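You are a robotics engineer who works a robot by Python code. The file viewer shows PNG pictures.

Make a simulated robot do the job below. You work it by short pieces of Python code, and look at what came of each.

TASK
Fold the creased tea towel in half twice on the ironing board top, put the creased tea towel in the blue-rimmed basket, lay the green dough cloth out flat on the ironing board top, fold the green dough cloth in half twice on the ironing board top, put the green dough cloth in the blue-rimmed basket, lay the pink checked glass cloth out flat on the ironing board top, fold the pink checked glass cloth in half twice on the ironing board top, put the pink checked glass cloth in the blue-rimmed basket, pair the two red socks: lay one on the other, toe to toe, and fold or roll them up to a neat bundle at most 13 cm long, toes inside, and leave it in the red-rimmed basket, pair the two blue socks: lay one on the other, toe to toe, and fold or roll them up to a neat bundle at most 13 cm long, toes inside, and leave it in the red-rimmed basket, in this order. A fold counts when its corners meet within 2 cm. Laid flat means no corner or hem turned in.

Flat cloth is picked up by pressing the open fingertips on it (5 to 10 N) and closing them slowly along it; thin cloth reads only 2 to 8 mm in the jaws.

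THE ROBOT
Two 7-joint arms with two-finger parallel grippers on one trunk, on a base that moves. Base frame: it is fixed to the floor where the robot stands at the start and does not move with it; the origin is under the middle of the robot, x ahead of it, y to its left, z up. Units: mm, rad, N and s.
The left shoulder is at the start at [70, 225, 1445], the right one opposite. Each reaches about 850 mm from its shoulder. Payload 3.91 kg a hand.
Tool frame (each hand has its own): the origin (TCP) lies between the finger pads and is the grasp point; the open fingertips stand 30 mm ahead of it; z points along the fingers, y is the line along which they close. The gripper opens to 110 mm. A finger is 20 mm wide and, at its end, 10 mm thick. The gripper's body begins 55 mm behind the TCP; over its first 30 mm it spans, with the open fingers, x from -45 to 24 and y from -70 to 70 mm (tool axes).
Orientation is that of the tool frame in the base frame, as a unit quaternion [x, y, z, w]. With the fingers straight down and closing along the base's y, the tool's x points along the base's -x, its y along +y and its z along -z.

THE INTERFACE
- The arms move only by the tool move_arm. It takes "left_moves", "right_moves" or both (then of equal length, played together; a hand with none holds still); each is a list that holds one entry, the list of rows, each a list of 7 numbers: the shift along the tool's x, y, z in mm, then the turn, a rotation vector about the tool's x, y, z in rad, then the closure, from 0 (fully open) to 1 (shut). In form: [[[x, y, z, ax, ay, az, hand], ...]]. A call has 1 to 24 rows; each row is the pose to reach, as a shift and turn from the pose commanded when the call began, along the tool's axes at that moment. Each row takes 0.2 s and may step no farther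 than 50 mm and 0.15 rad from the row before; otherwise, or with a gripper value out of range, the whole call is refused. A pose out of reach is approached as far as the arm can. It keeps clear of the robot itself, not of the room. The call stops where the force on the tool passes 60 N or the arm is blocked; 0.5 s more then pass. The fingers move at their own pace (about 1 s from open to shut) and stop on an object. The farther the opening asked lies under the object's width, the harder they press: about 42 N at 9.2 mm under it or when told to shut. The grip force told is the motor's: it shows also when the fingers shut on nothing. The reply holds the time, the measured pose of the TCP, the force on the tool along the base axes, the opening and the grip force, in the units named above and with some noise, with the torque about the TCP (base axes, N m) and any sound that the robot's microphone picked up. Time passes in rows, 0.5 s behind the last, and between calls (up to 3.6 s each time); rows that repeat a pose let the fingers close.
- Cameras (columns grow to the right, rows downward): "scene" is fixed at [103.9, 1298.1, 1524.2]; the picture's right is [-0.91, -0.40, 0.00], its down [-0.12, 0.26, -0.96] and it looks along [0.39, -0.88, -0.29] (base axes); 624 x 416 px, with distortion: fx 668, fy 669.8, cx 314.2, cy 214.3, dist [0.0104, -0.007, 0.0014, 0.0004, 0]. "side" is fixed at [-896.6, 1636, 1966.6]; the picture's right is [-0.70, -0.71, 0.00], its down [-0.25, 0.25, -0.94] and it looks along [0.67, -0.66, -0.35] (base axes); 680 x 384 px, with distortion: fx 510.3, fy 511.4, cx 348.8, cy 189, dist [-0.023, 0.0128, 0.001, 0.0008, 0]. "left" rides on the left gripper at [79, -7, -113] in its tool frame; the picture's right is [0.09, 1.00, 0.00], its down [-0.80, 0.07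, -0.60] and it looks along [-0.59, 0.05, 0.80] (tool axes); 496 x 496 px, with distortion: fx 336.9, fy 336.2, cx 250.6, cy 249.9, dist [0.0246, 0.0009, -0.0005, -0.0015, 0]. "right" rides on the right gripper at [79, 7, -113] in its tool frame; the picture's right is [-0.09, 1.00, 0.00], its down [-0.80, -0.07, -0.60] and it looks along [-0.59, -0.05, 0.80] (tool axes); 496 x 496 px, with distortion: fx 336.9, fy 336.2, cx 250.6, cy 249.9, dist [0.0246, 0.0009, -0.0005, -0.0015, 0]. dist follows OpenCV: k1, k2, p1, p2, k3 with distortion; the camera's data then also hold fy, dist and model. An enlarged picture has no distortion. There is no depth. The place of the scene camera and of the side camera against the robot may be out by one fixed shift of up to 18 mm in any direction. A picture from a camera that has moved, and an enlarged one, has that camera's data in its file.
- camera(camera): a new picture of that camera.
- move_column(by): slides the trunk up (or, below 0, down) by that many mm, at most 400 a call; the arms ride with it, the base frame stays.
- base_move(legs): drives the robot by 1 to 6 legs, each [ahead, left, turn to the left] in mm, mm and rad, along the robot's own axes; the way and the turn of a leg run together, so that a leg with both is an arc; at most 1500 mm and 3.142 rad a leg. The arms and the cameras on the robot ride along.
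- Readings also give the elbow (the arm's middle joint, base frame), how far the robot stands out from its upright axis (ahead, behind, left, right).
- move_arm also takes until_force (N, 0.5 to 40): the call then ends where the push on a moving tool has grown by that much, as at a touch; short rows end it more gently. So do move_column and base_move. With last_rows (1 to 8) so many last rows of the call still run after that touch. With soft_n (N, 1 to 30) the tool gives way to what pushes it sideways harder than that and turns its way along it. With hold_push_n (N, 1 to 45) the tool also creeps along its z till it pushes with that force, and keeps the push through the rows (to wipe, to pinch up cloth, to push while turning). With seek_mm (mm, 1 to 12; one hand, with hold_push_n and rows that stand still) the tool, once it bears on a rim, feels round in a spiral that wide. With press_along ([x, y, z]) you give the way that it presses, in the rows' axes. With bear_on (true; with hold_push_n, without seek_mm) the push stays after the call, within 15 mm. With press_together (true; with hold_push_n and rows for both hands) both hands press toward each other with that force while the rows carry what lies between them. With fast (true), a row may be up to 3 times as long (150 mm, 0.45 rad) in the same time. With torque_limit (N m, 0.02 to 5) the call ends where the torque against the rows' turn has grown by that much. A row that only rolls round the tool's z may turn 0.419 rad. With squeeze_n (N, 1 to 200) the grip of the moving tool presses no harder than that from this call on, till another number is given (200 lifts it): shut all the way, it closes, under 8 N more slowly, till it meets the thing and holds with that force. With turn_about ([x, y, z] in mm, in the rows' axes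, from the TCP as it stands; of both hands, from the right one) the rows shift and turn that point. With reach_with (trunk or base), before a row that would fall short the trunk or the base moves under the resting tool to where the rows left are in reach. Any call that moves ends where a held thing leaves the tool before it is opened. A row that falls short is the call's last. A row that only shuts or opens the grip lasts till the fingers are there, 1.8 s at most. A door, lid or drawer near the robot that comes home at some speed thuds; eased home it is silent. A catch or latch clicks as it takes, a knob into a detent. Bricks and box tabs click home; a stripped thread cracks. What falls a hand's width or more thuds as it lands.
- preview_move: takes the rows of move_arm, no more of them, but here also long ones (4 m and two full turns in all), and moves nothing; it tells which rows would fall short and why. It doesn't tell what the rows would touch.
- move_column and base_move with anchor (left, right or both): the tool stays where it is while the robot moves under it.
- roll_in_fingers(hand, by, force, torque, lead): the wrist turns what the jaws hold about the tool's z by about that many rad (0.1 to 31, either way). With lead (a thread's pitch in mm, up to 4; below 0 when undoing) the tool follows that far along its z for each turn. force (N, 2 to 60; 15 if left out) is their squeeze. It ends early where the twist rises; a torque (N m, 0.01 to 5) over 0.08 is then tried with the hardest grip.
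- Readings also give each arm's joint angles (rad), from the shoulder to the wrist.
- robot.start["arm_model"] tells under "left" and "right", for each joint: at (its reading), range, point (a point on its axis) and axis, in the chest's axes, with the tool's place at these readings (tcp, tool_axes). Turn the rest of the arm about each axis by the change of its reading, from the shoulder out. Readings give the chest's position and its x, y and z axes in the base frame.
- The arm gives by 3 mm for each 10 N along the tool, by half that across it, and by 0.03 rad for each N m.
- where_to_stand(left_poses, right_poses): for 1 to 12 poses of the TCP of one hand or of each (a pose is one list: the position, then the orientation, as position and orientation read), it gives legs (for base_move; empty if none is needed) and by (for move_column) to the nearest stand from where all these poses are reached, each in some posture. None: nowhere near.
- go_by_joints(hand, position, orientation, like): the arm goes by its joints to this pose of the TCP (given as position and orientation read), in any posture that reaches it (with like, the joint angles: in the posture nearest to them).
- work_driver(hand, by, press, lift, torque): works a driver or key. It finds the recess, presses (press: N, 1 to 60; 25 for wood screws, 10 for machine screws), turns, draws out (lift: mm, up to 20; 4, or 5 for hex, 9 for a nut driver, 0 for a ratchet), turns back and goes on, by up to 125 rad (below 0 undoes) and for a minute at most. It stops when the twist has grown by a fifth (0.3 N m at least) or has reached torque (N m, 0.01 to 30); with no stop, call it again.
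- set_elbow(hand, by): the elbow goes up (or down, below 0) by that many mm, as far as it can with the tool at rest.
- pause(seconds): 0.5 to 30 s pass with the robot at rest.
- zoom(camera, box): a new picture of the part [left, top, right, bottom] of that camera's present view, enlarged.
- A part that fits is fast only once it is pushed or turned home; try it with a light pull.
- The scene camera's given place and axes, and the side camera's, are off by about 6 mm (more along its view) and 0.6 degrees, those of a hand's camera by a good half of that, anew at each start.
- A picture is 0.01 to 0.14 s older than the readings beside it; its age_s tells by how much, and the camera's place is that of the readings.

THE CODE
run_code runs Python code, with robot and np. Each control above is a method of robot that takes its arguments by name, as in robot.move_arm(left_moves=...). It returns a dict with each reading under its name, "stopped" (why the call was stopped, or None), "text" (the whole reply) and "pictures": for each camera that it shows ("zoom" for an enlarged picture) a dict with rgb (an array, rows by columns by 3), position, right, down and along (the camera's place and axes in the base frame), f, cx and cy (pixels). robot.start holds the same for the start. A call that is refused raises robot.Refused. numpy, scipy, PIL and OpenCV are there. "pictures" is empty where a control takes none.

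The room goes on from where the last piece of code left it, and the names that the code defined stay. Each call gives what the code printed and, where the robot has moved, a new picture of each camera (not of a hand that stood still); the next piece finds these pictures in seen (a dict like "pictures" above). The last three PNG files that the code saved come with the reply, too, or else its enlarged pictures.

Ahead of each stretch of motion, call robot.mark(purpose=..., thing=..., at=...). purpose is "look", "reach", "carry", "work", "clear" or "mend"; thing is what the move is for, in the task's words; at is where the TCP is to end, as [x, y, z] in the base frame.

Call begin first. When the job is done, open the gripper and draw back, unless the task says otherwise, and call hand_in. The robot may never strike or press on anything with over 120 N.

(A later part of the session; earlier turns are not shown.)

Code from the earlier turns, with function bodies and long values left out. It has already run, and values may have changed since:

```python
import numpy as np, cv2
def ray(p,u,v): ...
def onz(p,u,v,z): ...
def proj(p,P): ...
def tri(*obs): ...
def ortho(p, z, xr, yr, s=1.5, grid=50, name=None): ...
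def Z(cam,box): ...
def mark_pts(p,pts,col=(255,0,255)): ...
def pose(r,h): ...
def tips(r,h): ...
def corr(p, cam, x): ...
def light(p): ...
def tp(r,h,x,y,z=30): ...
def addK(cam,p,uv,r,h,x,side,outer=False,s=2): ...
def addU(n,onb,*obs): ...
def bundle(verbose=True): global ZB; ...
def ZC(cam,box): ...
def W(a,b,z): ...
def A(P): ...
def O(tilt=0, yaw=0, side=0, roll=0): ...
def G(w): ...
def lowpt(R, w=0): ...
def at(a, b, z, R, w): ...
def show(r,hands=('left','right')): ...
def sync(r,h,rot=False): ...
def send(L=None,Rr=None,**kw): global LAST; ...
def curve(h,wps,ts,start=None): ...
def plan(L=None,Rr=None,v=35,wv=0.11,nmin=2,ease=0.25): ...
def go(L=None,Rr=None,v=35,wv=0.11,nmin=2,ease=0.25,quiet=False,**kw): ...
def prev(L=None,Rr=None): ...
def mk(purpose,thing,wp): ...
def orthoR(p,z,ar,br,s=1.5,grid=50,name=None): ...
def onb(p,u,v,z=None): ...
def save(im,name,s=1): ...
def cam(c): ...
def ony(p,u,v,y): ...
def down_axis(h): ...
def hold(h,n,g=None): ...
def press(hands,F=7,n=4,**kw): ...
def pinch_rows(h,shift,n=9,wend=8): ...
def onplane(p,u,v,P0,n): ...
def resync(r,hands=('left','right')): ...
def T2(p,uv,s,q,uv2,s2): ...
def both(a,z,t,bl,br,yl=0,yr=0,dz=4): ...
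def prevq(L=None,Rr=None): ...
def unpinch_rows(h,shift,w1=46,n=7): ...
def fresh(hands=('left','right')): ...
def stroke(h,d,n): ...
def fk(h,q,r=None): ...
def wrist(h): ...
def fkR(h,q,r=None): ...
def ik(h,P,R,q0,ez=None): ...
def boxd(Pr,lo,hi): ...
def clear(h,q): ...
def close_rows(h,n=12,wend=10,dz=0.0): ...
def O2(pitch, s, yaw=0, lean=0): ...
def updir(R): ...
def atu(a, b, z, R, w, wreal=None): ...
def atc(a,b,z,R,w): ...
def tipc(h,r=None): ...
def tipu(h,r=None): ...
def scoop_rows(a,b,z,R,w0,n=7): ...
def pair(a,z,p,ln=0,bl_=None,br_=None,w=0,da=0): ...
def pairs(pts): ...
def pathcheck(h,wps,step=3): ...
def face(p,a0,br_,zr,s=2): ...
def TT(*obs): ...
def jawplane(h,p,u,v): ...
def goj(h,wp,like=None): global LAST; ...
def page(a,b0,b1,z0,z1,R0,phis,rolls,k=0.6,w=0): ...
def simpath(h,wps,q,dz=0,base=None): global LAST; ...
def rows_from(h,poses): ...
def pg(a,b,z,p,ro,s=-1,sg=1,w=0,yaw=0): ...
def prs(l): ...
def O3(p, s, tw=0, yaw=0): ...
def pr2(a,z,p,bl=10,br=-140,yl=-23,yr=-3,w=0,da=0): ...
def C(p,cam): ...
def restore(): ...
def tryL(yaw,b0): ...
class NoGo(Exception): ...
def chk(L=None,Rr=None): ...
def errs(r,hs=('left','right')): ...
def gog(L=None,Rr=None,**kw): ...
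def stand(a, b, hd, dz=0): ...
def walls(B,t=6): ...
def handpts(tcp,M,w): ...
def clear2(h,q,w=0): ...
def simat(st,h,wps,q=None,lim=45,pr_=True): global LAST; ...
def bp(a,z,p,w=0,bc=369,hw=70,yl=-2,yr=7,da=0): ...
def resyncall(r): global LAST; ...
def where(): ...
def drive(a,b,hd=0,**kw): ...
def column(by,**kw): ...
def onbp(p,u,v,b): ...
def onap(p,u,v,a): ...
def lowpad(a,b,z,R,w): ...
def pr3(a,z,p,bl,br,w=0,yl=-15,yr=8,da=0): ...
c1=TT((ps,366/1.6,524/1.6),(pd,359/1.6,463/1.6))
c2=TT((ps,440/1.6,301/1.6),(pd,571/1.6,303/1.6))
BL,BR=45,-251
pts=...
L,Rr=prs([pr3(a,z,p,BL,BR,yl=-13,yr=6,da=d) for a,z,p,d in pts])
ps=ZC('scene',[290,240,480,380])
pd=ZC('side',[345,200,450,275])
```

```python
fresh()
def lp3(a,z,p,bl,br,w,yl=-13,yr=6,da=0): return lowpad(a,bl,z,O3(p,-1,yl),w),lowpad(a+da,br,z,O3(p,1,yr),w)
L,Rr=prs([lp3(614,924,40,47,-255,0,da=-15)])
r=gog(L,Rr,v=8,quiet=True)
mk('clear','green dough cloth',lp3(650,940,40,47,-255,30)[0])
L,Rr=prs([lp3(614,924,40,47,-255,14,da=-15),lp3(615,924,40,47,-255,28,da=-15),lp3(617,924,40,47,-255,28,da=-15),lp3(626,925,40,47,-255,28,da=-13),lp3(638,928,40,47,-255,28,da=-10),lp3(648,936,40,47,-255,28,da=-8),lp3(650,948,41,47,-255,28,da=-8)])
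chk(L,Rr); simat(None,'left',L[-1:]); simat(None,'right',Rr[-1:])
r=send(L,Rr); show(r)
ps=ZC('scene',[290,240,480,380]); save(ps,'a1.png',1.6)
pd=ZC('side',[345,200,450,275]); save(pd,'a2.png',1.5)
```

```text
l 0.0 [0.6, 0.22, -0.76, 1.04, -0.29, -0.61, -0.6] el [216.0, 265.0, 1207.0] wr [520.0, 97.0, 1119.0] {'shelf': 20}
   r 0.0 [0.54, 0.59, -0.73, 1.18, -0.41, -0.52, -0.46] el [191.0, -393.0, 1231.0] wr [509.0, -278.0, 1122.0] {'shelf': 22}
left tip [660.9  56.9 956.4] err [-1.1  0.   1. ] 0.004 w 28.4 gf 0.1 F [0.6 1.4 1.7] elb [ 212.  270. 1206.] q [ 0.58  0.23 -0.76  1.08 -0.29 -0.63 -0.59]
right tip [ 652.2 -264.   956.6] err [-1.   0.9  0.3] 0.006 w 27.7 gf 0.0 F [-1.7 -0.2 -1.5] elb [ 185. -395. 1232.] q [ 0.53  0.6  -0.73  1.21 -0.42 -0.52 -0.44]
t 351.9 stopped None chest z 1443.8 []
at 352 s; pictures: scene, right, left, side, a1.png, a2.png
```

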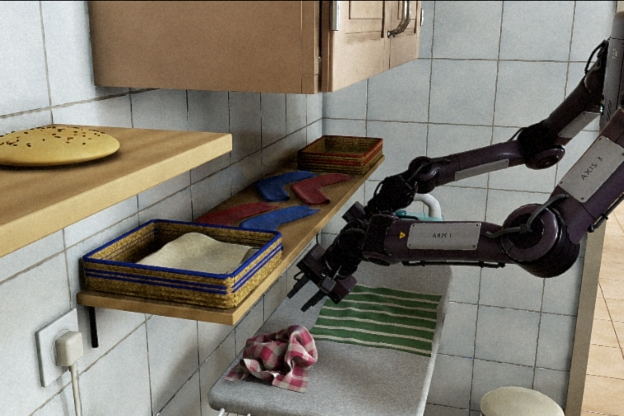

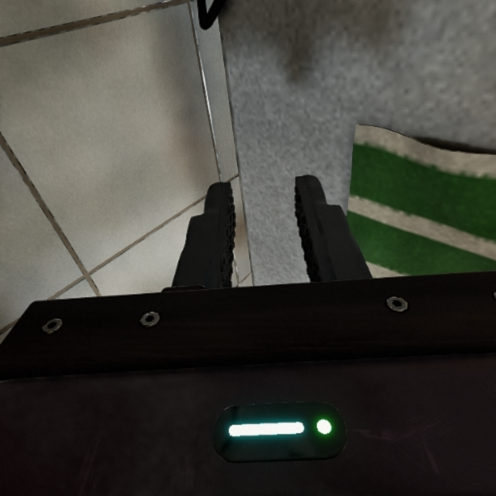

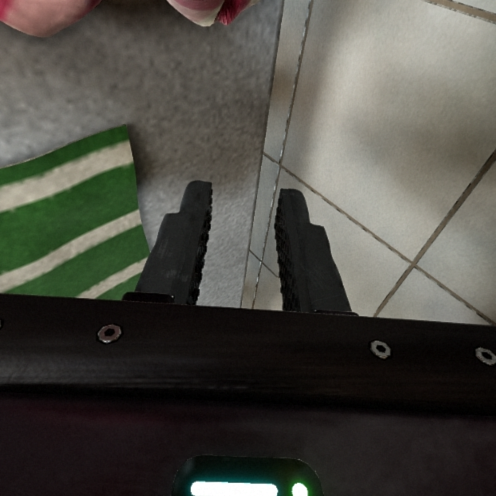

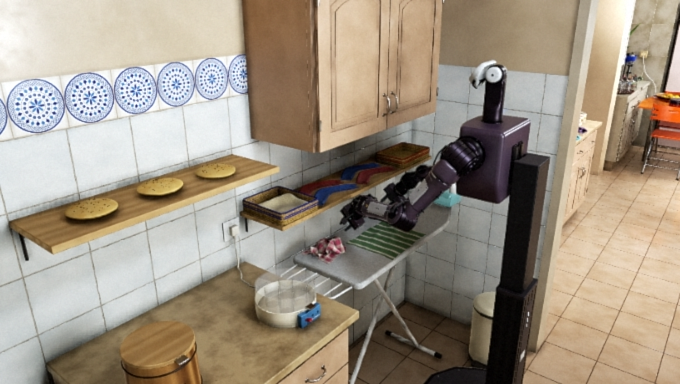

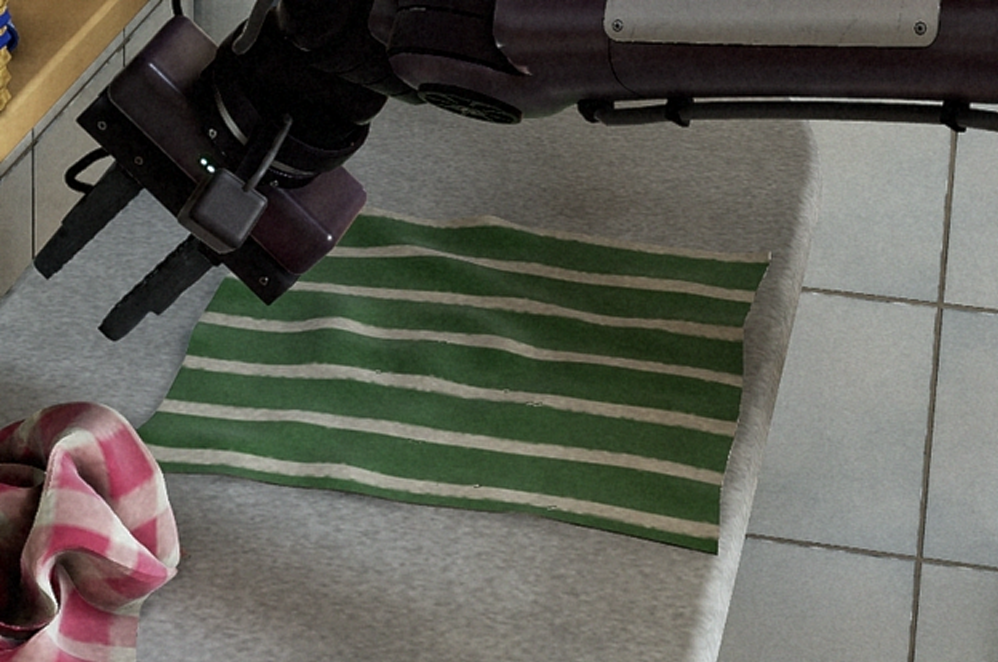

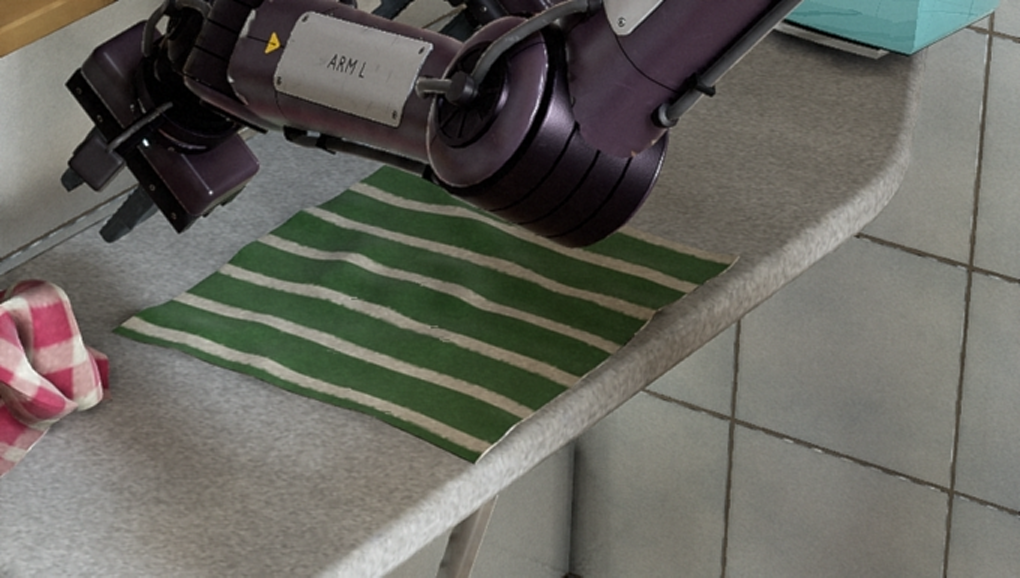

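```python
pl=cam('left'); pr=cam('right')
print('NL',TT((ps,717/1.6,554/1.6),(pd,476/1.5,463/1.5)),onb(ps,717/1.6,554/1.6,882))
print('NR',TT((ps,771/1.6,253/1.6),(pd,739/1.5,257/1.5)),onb(ps,771/1.6,253/1.6,882))
print('FL',TT((pl,127,124),(pd,111/1.5,332/1.5)),onb(pl,127,124,882))
print('FR',onb(pr,356,123,882))
save(orthoR(ps,882,(330,680),(-320,120),2.2),'a3.png')
```

```text
NL (array([380.5,  54.2, 877.7]), [0.2, 0.2]) [379.7  62.7 882. ]
NR (array([ 388. , -265.6,  882. ]), [0.3, 0.3]) [ 387.9 -264.7  882. ]
FL (array([643.7,  52.4, 879. ]), [0.6, 0.6]) [643.   54.5 882. ]
FR [ 645.1 -264.   882. ]
at 352 s; pictures: a3.png
```

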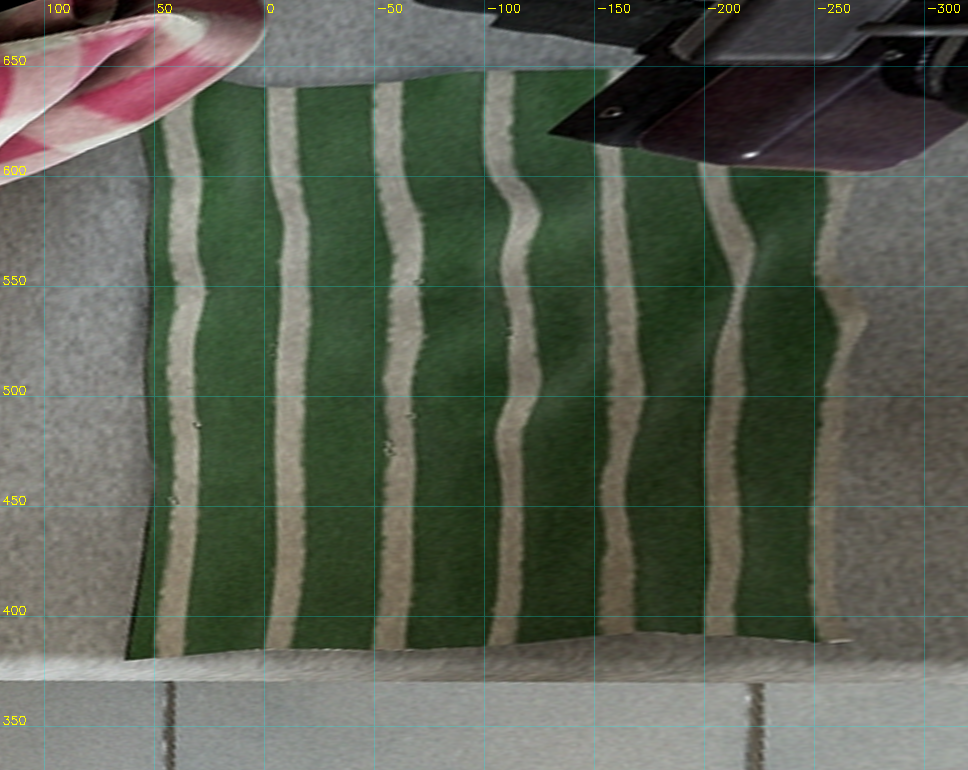

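```python
fresh()
def up2(a,z,p,bl,br,w,yl=-10,yr=6,da=0,dzr=0): return atu(a,bl,z,O2(p,-1,yl),w),atu(a+da,br,z+dzr,O2(p,1,yr),w)
pts=[(575,985,45,45),(480,995,52,75),(422,968,55,100),(403,905,55,100),(400,885,55,100),(400,879,55,100)]
L,Rr=prs([up2(a,z,p,45,-253,w,da=8,dzr=-0.6) for a,z,p,w in pts])
simat(None,'left',L); simat(None,'right',Rr)
mk('reach','green dough cloth',L[-1])
chk(L,Rr); r=go(L[:4],Rr[:4],v=34,quiet=True); fresh(); r=go(L[4:],Rr[4:],v=9); print(tipu('left'),tipu('right'))
```

```text
l 0.0 [0.41, 0.45, -0.99, 1.53, 0.02, -0.85, -0.67] el [159.0, 328.0, 1194.0] wr [406.0, 75.0, 1125.0] {}
   l 0.0 [0.24, 0.6, -1.24, 1.78, 0.58, -0.78, -0.91] el [106.0, 365.0, 1195.0] wr [287.0, 79.0, 1101.0] {}
   l 0.0 [0.12, 0.59, -1.37, 1.72, 0.84, -0.6, -1.01] el [74.0, 361.0, 1186.0] wr [216.0, 81.0, 1053.0] {'board': 8}
   l 0.0 [0.09, 0.5, -1.4, 1.49, 0.84, -0.46, -0.91] el [66.0, 337.0, 1173.0] wr [197.0, 81.0, 990.0] {'board': 26}
   l 0.0 [0.08, 0.46, -1.4, 1.4, 0.83, -0.42, -0.88] el [65.0, 327.0, 1168.0] wr [194.0, 81.0, 970.0] {'board': 6}
   l 0.0 [0.08, 0.45, -1.4, 1.37, 0.82, -0.41, -0.87] el [65.0, 324.0, 1167.0] wr [194.0, 81.0, 964.0] {'board': 0}
   r 0.0 [0.3, 0.82, -0.78, 1.6, -0.2, -0.62, -0.46] el [122.0, -447.0, 1241.0] wr [412.0, -271.0, 1124.0] {}
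   r 0.0 [-0.0, 1.01, -0.88, 1.87, 0.31, -0.55, -0.61] el [58.0, -484.0, 1270.0] wr [293.0, -274.0, 1100.0] {}
   r 0.0 [-0.16, 0.98, -0.98, 1.83, 0.59, -0.4, -0.74] el [29.0, -479.0, 1262.0] wr [222.0, -275.0, 1053.0] {'board': 4}
   r 0.0 [-0.16, 0.84, -1.02, 1.6, 0.63, -0.26, -0.74] el [23.0, -451.0, 1231.0] wr [203.0, -275.0, 990.0] {'board': 25}
   r 0.0 [-0.15, 0.79, -1.03, 1.51, 0.63, -0.22, -0.73] el [23.0, -440.0, 1221.0] wr [200.0, -275.0, 970.0] {'board': 5}
   r 0.0 [-0.14, 0.77, -1.04, 1.48, 0.63, -0.2, -0.73] el [24.0, -437.0, 1218.0] wr [200.0, -275.0, 964.0] {'board': 0}
left tip [371.7  50.  839.7] err [-0.1 -0.1  1.5] 0.008 w 100.1 gf 1.6 F [0.4 0.  5. ] elb [  78.  326. 1170.] q [ 0.14  0.46 -1.49  1.36  0.86 -0.44 -0.82]
right tip [ 379.1 -255.6  839.1] err [-0.5  0.3  1.5] 0.012 w 100.5 gf 1.3 F [-2.6 -1.9  3.9] elb [  24. -436. 1219.] q [-0.13  0.78 -1.05  1.48  0.64 -0.19 -0.71]
t 356.6 stopped None chest z 1444.5 []
[399.7  44.9 880.8] [ 407.4 -252.8  880.6]
at 357 s; pictures: scene, right, left, side
```

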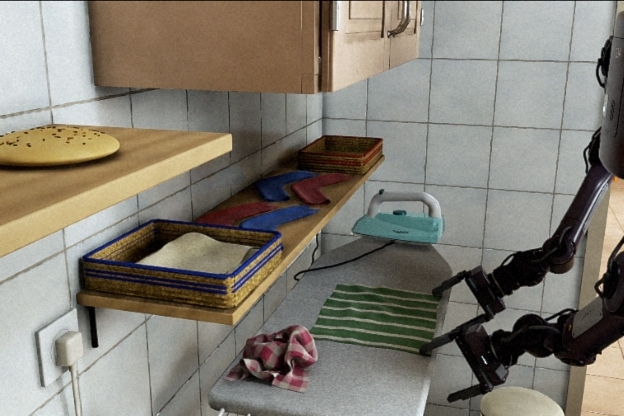

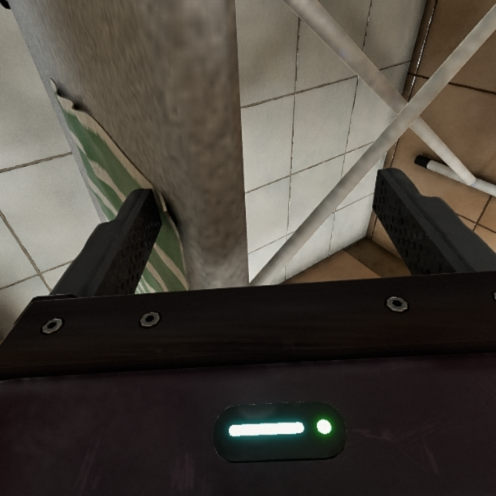

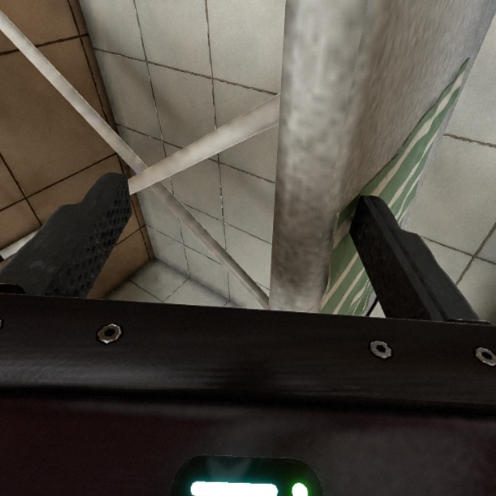

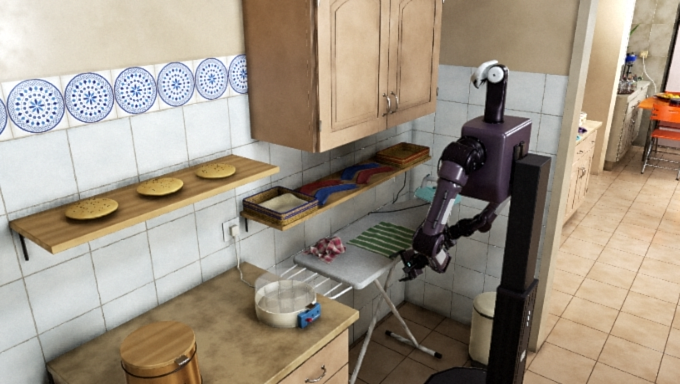

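```python
mk('work','green dough cloth',up2(366,884,84,45,-253,0)[0])
L,Rr=prs([up2(385,879,55,45,-253,100,da=4,dzr=-0.6),up2(370,879,56,45,-253,100,dzr=-0.6)])
r=go(L,Rr,v=9,quiet=True)
L,Rr=prs([up2(367,883,62,45,-253,88),up2(367,888,74,45,-253,66),up2(367.5,892,84,45,-253,44)])
r=gog(L,Rr,v=14)
pl=ZC('left',[170,110,370,310]); save(pl,'a1.png',1.3)
pr=ZC('right',[130,100,330,300]); save(pr,'a2.png',1.3)
ps=ZC('scene',[380,270,490,380]); save(ps,'a3.png',1.5)
```

```text
left tip [365.2  45.1 870.5] err [-0.  -0.3  0.4] 0.004 w 43.6 gf 0.0 F [0.  0.1 1.5] elb [  49.  247. 1145.] q [ 0.03  0.18 -1.49  0.83  1.28  0.12 -0.68]
right tip [ 364.8 -252.7  870. ] err [-0.4  0.5 -0.1] 0.002 w 43.8 gf 0.1 F [-1.4 -1.3 -0.8] elb [   2. -363. 1173.] q [-0.19  0.48 -1.02  1.04  1.1   0.39 -0.64]
t 360.4 stopped None chest z 1443.7 []
at 360 s; pictures: scene, right, left, side, a1.png, a2.png, a3.png
```

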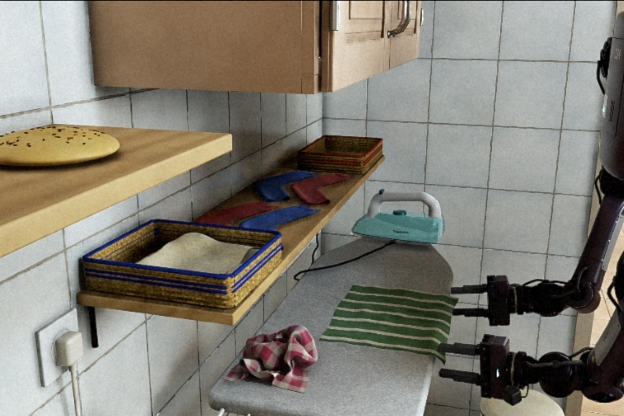

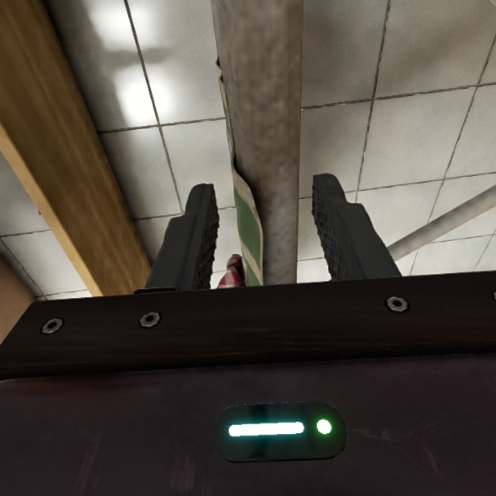

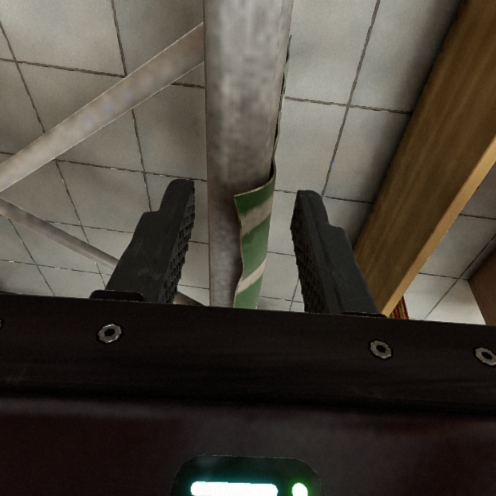

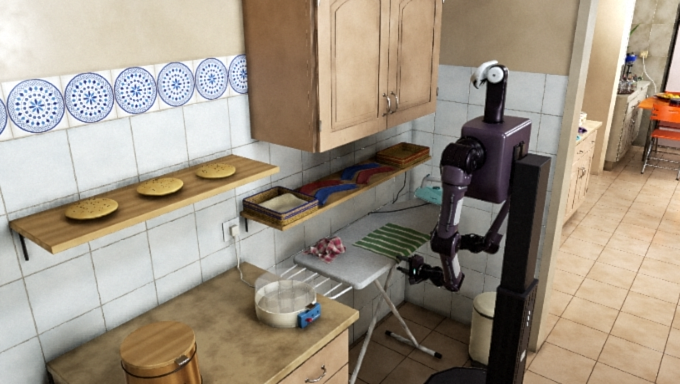

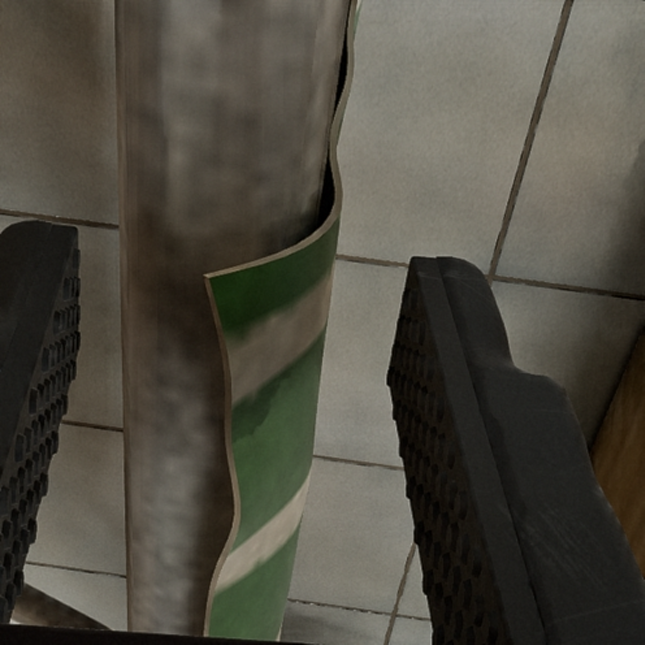

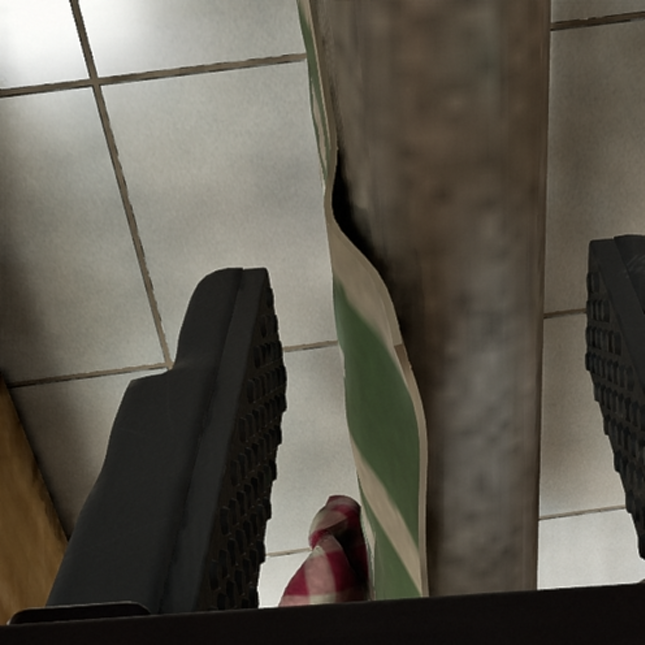

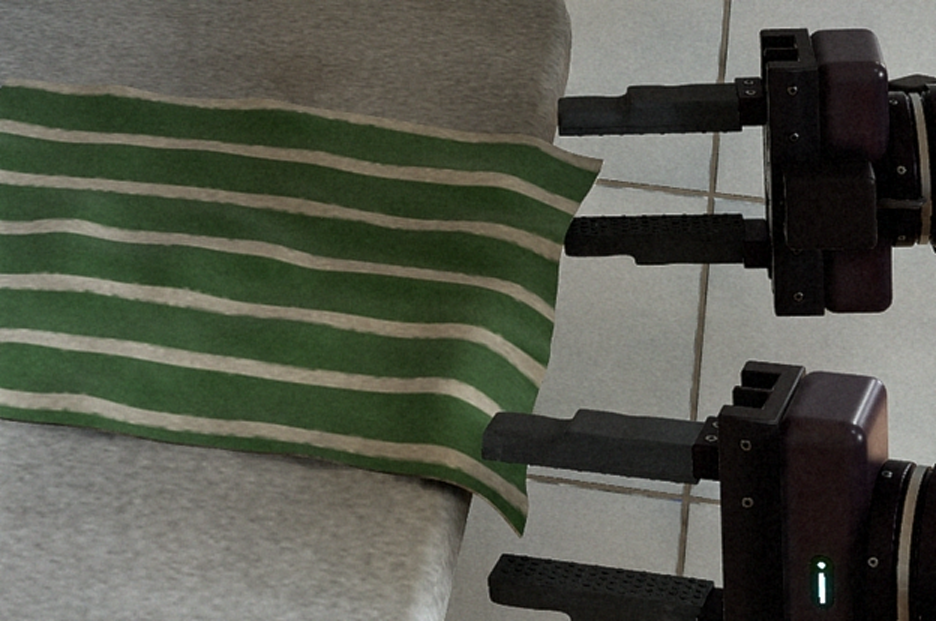

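```python
cL=TT((ps,522/1.5,537/1.5),(pl,206/1.3,276/1.3)); cR=TT((ps,603/1.5,160/1.5),(pr,402/1.3,345/1.3)); print(cL,cR)
RL2=O2(84,-1,-10); RR2=O2(84,1,6)
L=[lowpad(364,46,858,RL2,38),lowpad(364,46,868,RL2,30),lowpad(362.5,46,876,RL2,22),lowpad(361.5,46,882,RL2,12)]+[lowpad(361.5,46,883,RL2,0)]*3
Rr=[lowpad(364,-253,858,RR2,38),lowpad(364,-253,868,RR2,30),lowpad(363.5,-253,876,RR2,22),lowpad(362.5,-253,882,RR2,12)]+[lowpad(362.5,-253,883,RR2,0)]*3
r=send(L,Rr); show(r)
ps=ZC('scene',[410,280,480,375]); save(ps,'a3.png',1.5)
```

```text
(array([352.5,  60.2, 867.9]), [0.5, 0.5]) (array([ 348.1, -261.3,  876.1]), [0.4, 0.4])
left tip [361.2  46.1 883.3] err [-0.3  0.   0.3] 0.006 w 1.8 gf 42.2 F [-0.4  0.8  2.4] elb [  34.  261. 1147.] q [-0.03  0.23 -1.38  0.97  1.23  0.19 -0.79]
right tip [ 362.7 -251.9  882.8] err [ 0.2  1.1 -0.2] 0.003 w 1.8 gf 42.1 F [-1.6 -2.2 -1. ] elb [   2. -376. 1180.] q [-0.19  0.54 -1.07  1.12  1.13  0.34 -0.64]
t 361.9 stopped None chest z 1443.7 []
at 362 s; pictures: scene, right, left, side, a3.png
```

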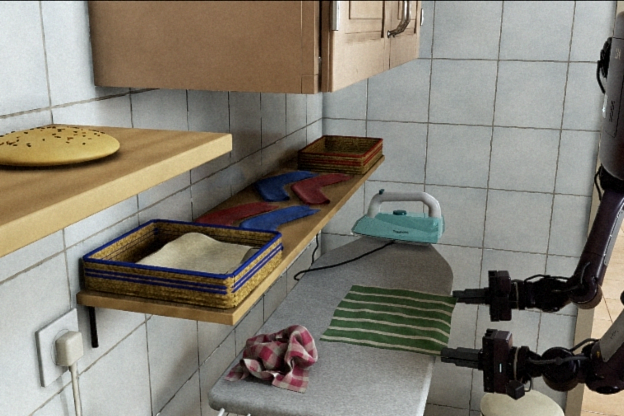

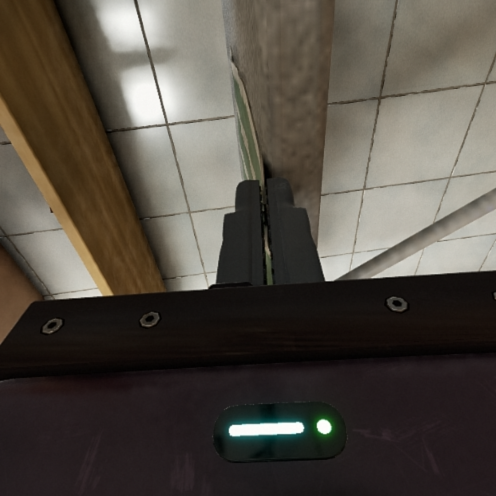

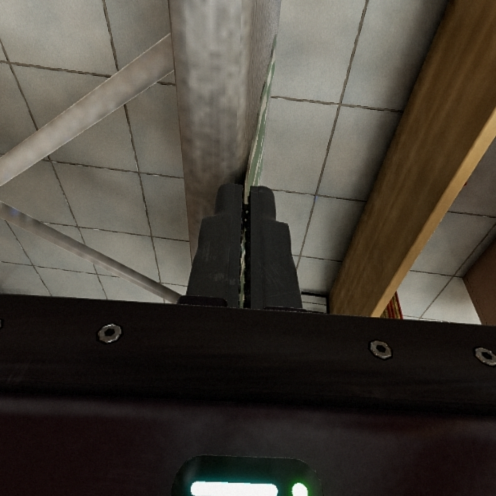

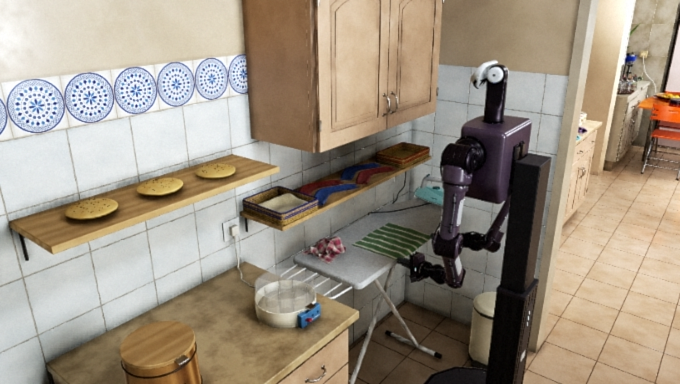

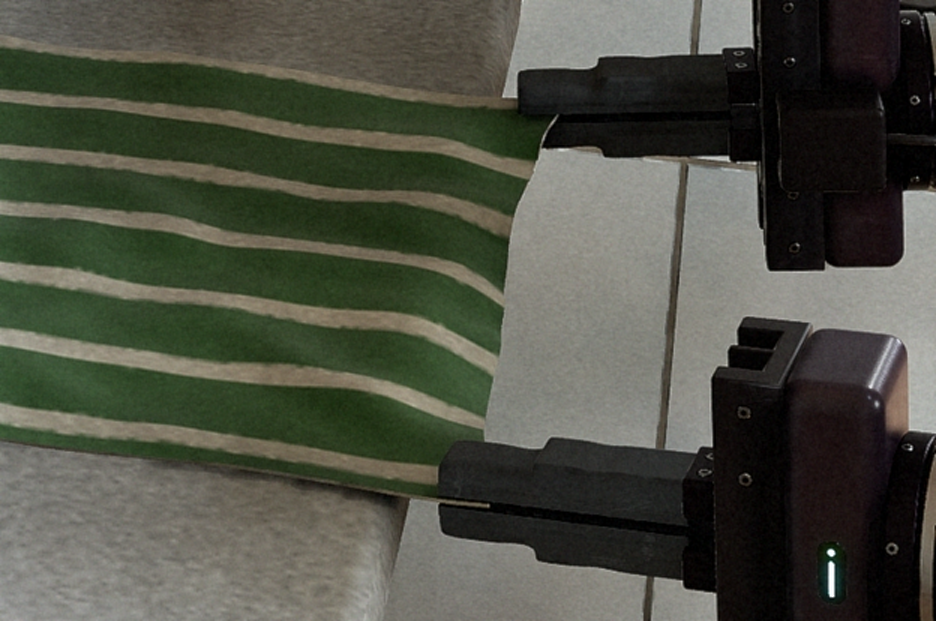

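```python
BL,BR=46,-253
pts=[(362,940,84),(358,1030,84),(338,1110,86),(322,1142,87),(322,1085,85),(400,1045,72),(480,992,56),(535,952,46),(562,934,42)]
L,Rr=prs([pr3(a,z,p,BL,BR,yl=-10,yr=6,da=0) for a,z,p in pts])
mk('work','green dough cloth',L[-1])
r=gog(L,Rr,v=26)
ps=ZC('scene',[320,250,480,380]); save(ps,'a1.png',1.6)
pd=ZC('side',[360,205,450,270]); save(pd,'a2.png',1.5)
```

```text
left tip [563.1  55.4 932.7] err [-0.1 -0.5 -0.1] 0.002 w 1.8 gf 42.1 F [ 1.1 -0.3  0.9] elb [ 123.  287. 1166.] q [ 0.25  0.3  -0.74  1.42 -0.   -0.74 -0.81]
right tip [ 562.  -261.8  932.7] err [-0.7  1.1 -0.6] 0.001 w 1.8 gf 41.7 F [-1.5 -0.9 -0.7] elb [ 116. -432. 1228.] q [ 0.26  0.75 -0.73  1.52 -0.23 -0.56 -0.44]
t 368.3 stopped None chest z 1444.6 []
at 369 s; pictures: scene, right, left, side, a1.png, a2.png
```

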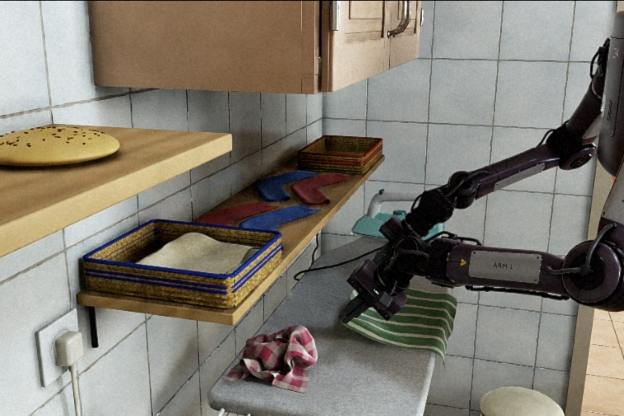

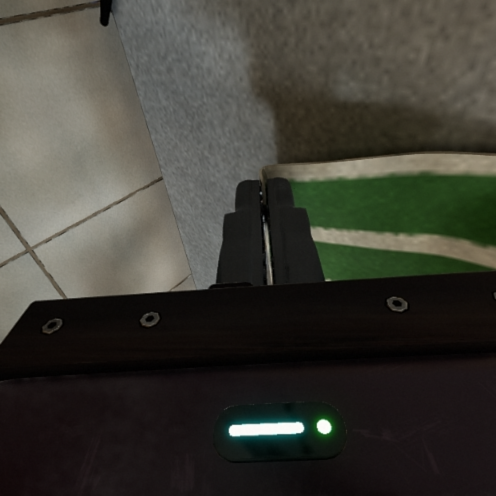

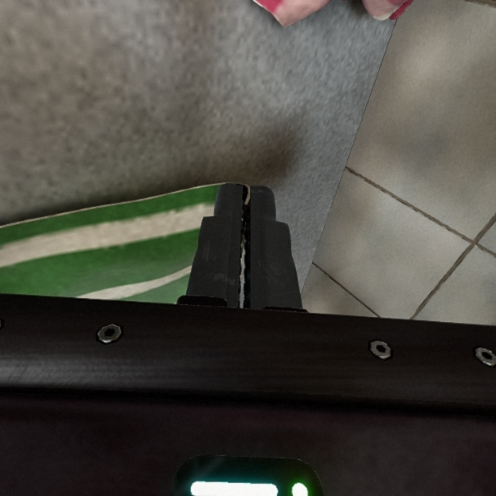

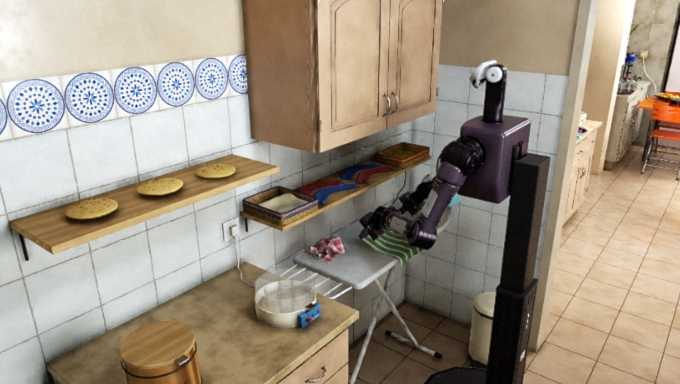

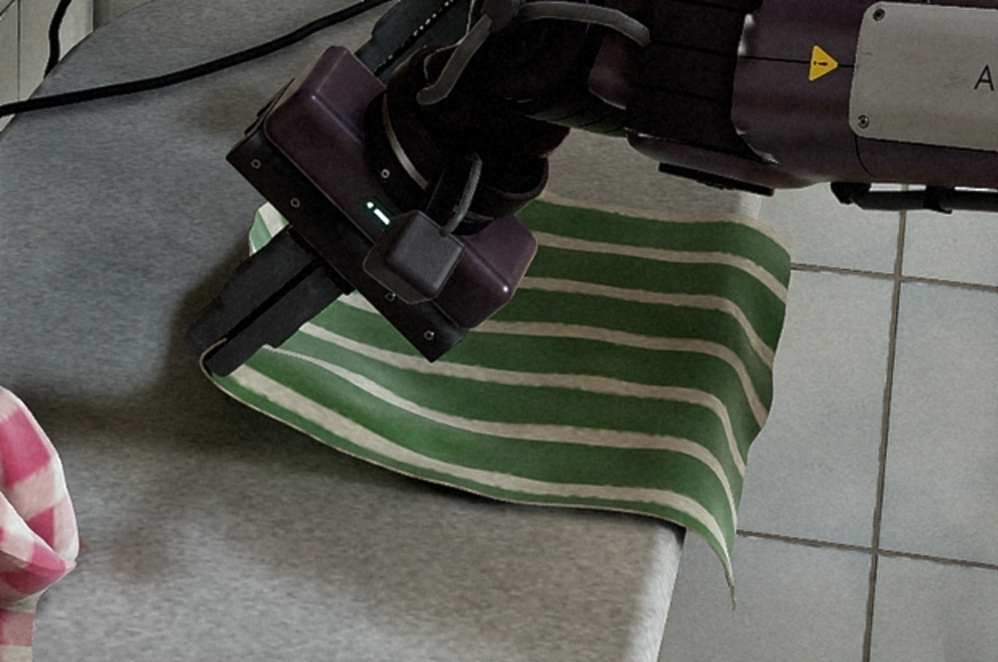

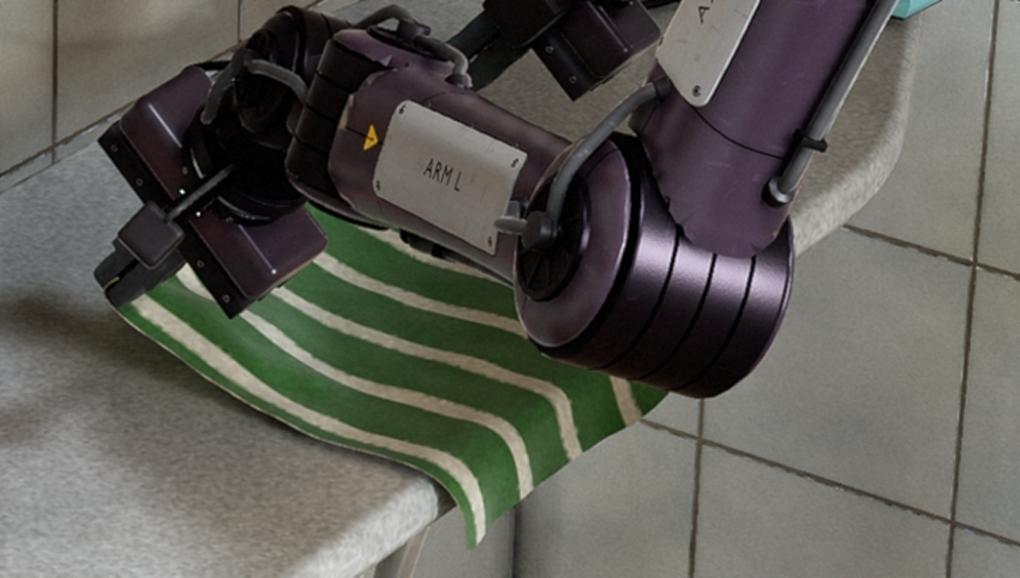

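```python
print(TT((ps,733/1.6,609/1.6),(pd,469/1.5,548/1.5)))
print(TT((ps,700/1.6,533/1.6),(pd,440/1.5,483/1.5)))
a1=ZC('scene',[430,280,470,325]); save(a1,'a1.png',1.5)
print([onbp(ps,u/1.6,v/1.6,-262) for u,v in((720,216),(760,222),(790,255))])
```

```text
(array([351.1,  39. , 847.6]), [1.0, 1.0])
(array([365.2,  45.4, 881.9]), [1.0, 1.0])
[array([ 385.9, -262. ,  886.3]), array([ 367.2, -262. ,  885.5]), array([ 352.3, -262. ,  870.5])]
at 369 s; pictures: a1.png
```

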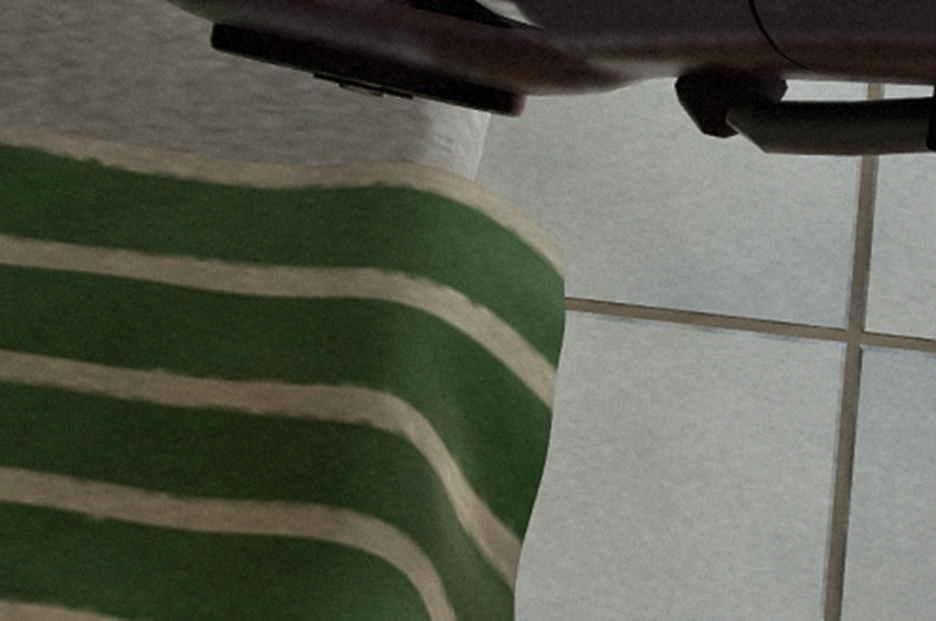

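```python
fresh()
L,Rr=prs([pr3(587,934,41,48,-256,yl=-10,yr=6,da=-14)])
r=gog(L,Rr,v=8)
ps=ZC('scene',[400,275,475,375]); save(ps,'a1.png',1.6)
pd=ZC('side',[380,225,435,270]); save(pd,'a2.png',1.5)
```

```text
left tip [588.6  57.4 932.9] err [ 0.4 -0.5  0.2] 0.003 w 1.8 gf 41.8 F [-0.2 -1.   1.5] elb [ 142.  275. 1170.] q [ 0.31  0.25 -0.7   1.33 -0.08 -0.74 -0.8 ]
right tip [ 574.5 -265.9  933.1] err [ 0.9 -0.1 -0. ] 0.006 w 1.8 gf 41.6 F [-2.   1.1 -1.7] elb [ 126. -428. 1227.] q [ 0.3   0.73 -0.72  1.47 -0.29 -0.55 -0.42]
t 370.4 stopped None chest z 1444.6 []
at 370 s; pictures: scene, right, left, side, a1.png, a2.png
```

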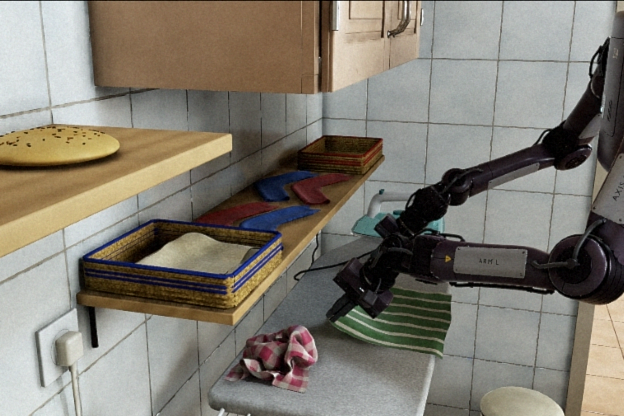

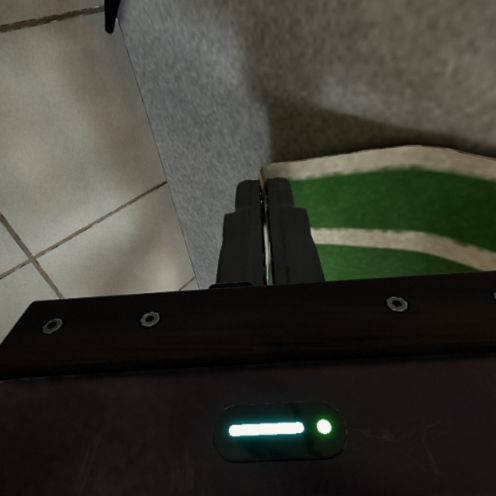

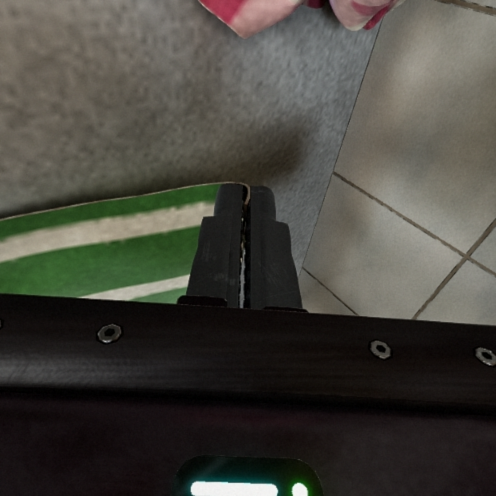

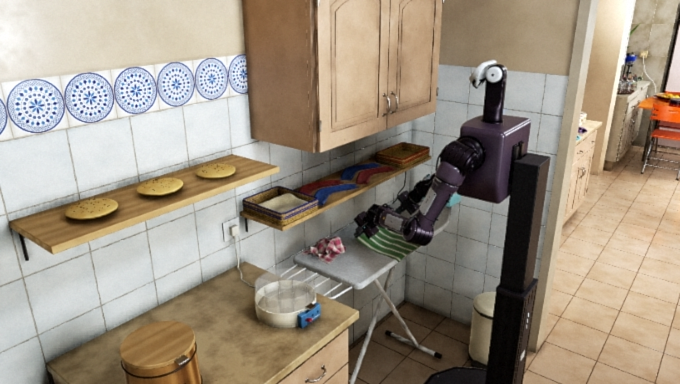

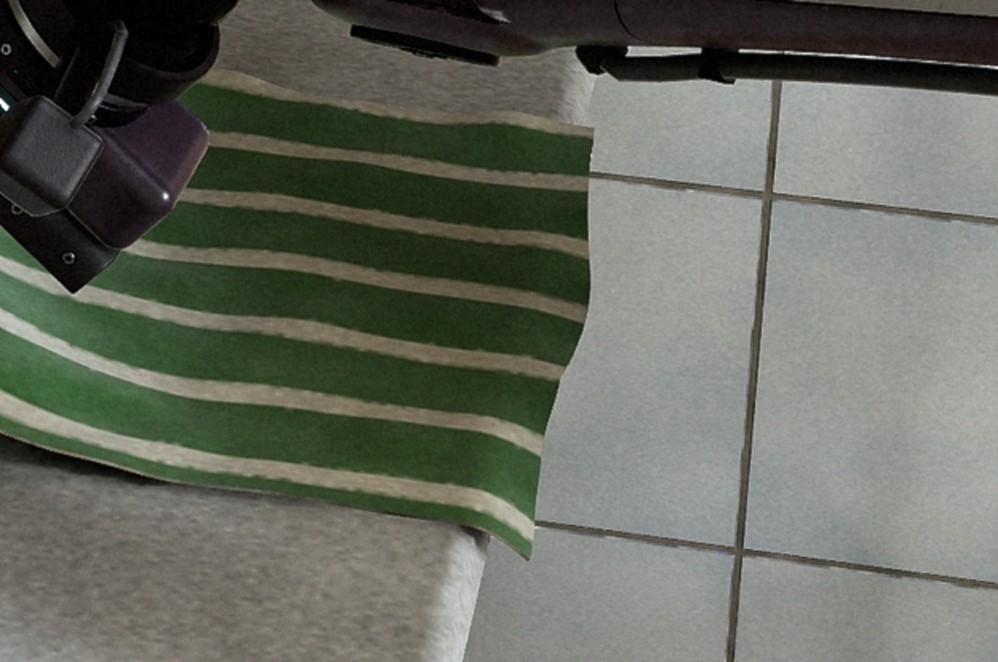

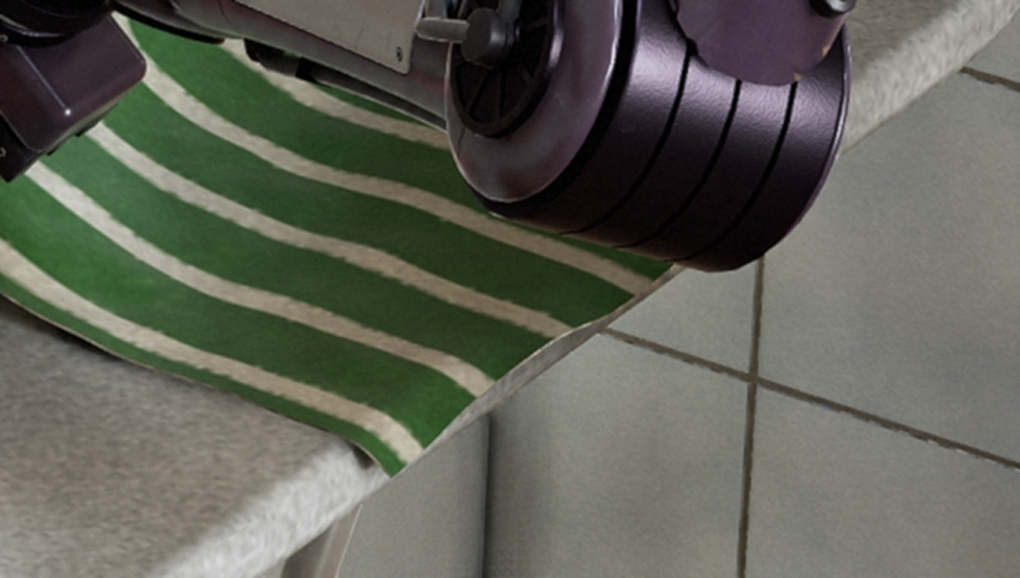

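```python
print(TT((ps,528/1.6,560/1.6),(pd,391/1.5,477/1.5)),onb(ps,594/1.6,128/1.6,881),onb(ps,594/1.6,128/1.6,883),onb(ps,450/1.6,522/1.6,881))
L,Rr=prs([pr3(545,968,47,46,-255,yl=-10,yr=6,da=-8),pr3(475,955,56,44,-254,yl=-10,yr=6,da=0),pr3(420,922,65,42,-254,yl=-10,yr=6,da=4),pr3(385,902,72,40,-253,yl=-10,yr=6,da=9)])
Rr[-1]=atc(394,-253,899,O3(66,1,6),0)
r=gog(L,Rr,v=24)
ps=ZC('scene',[350,265,490,375]); save(ps,'a1.png',1.6)
pr=ZC('right',[170,100,370,300]); save(pr,'a2.png',1.3)
```

```text
(array([359.6,  44.6, 870.5]), [0.1, 0.1]) [ 365.7 -268.7  881. ] [ 365.5 -263.9  883. ] [383.1  47.6 881. ]
left tip [387.2  50.2 901.1] err [ 0.5  0.5 -0.4] 0.005 w 1.8 gf 41.8 F [0.2 0.5 2. ] elb [  14.  304. 1159.] q [-0.11  0.37 -1.16  1.4   0.91 -0.01 -1.03]
right tip [ 393.8 -253.3  899.4] err [-0.2 -0.3  0.5] 0.002 w 1.8 gf 41.9 F [-0.5 -0.4 -0.8] elb [   7. -442. 1226.] q [-0.22  0.8  -0.97  1.59  0.76 -0.08 -0.76]
t 373.2 stopped None chest z 1444.2 []
at 373 s; pictures: scene, right, left, side, a1.png, a2.png
```

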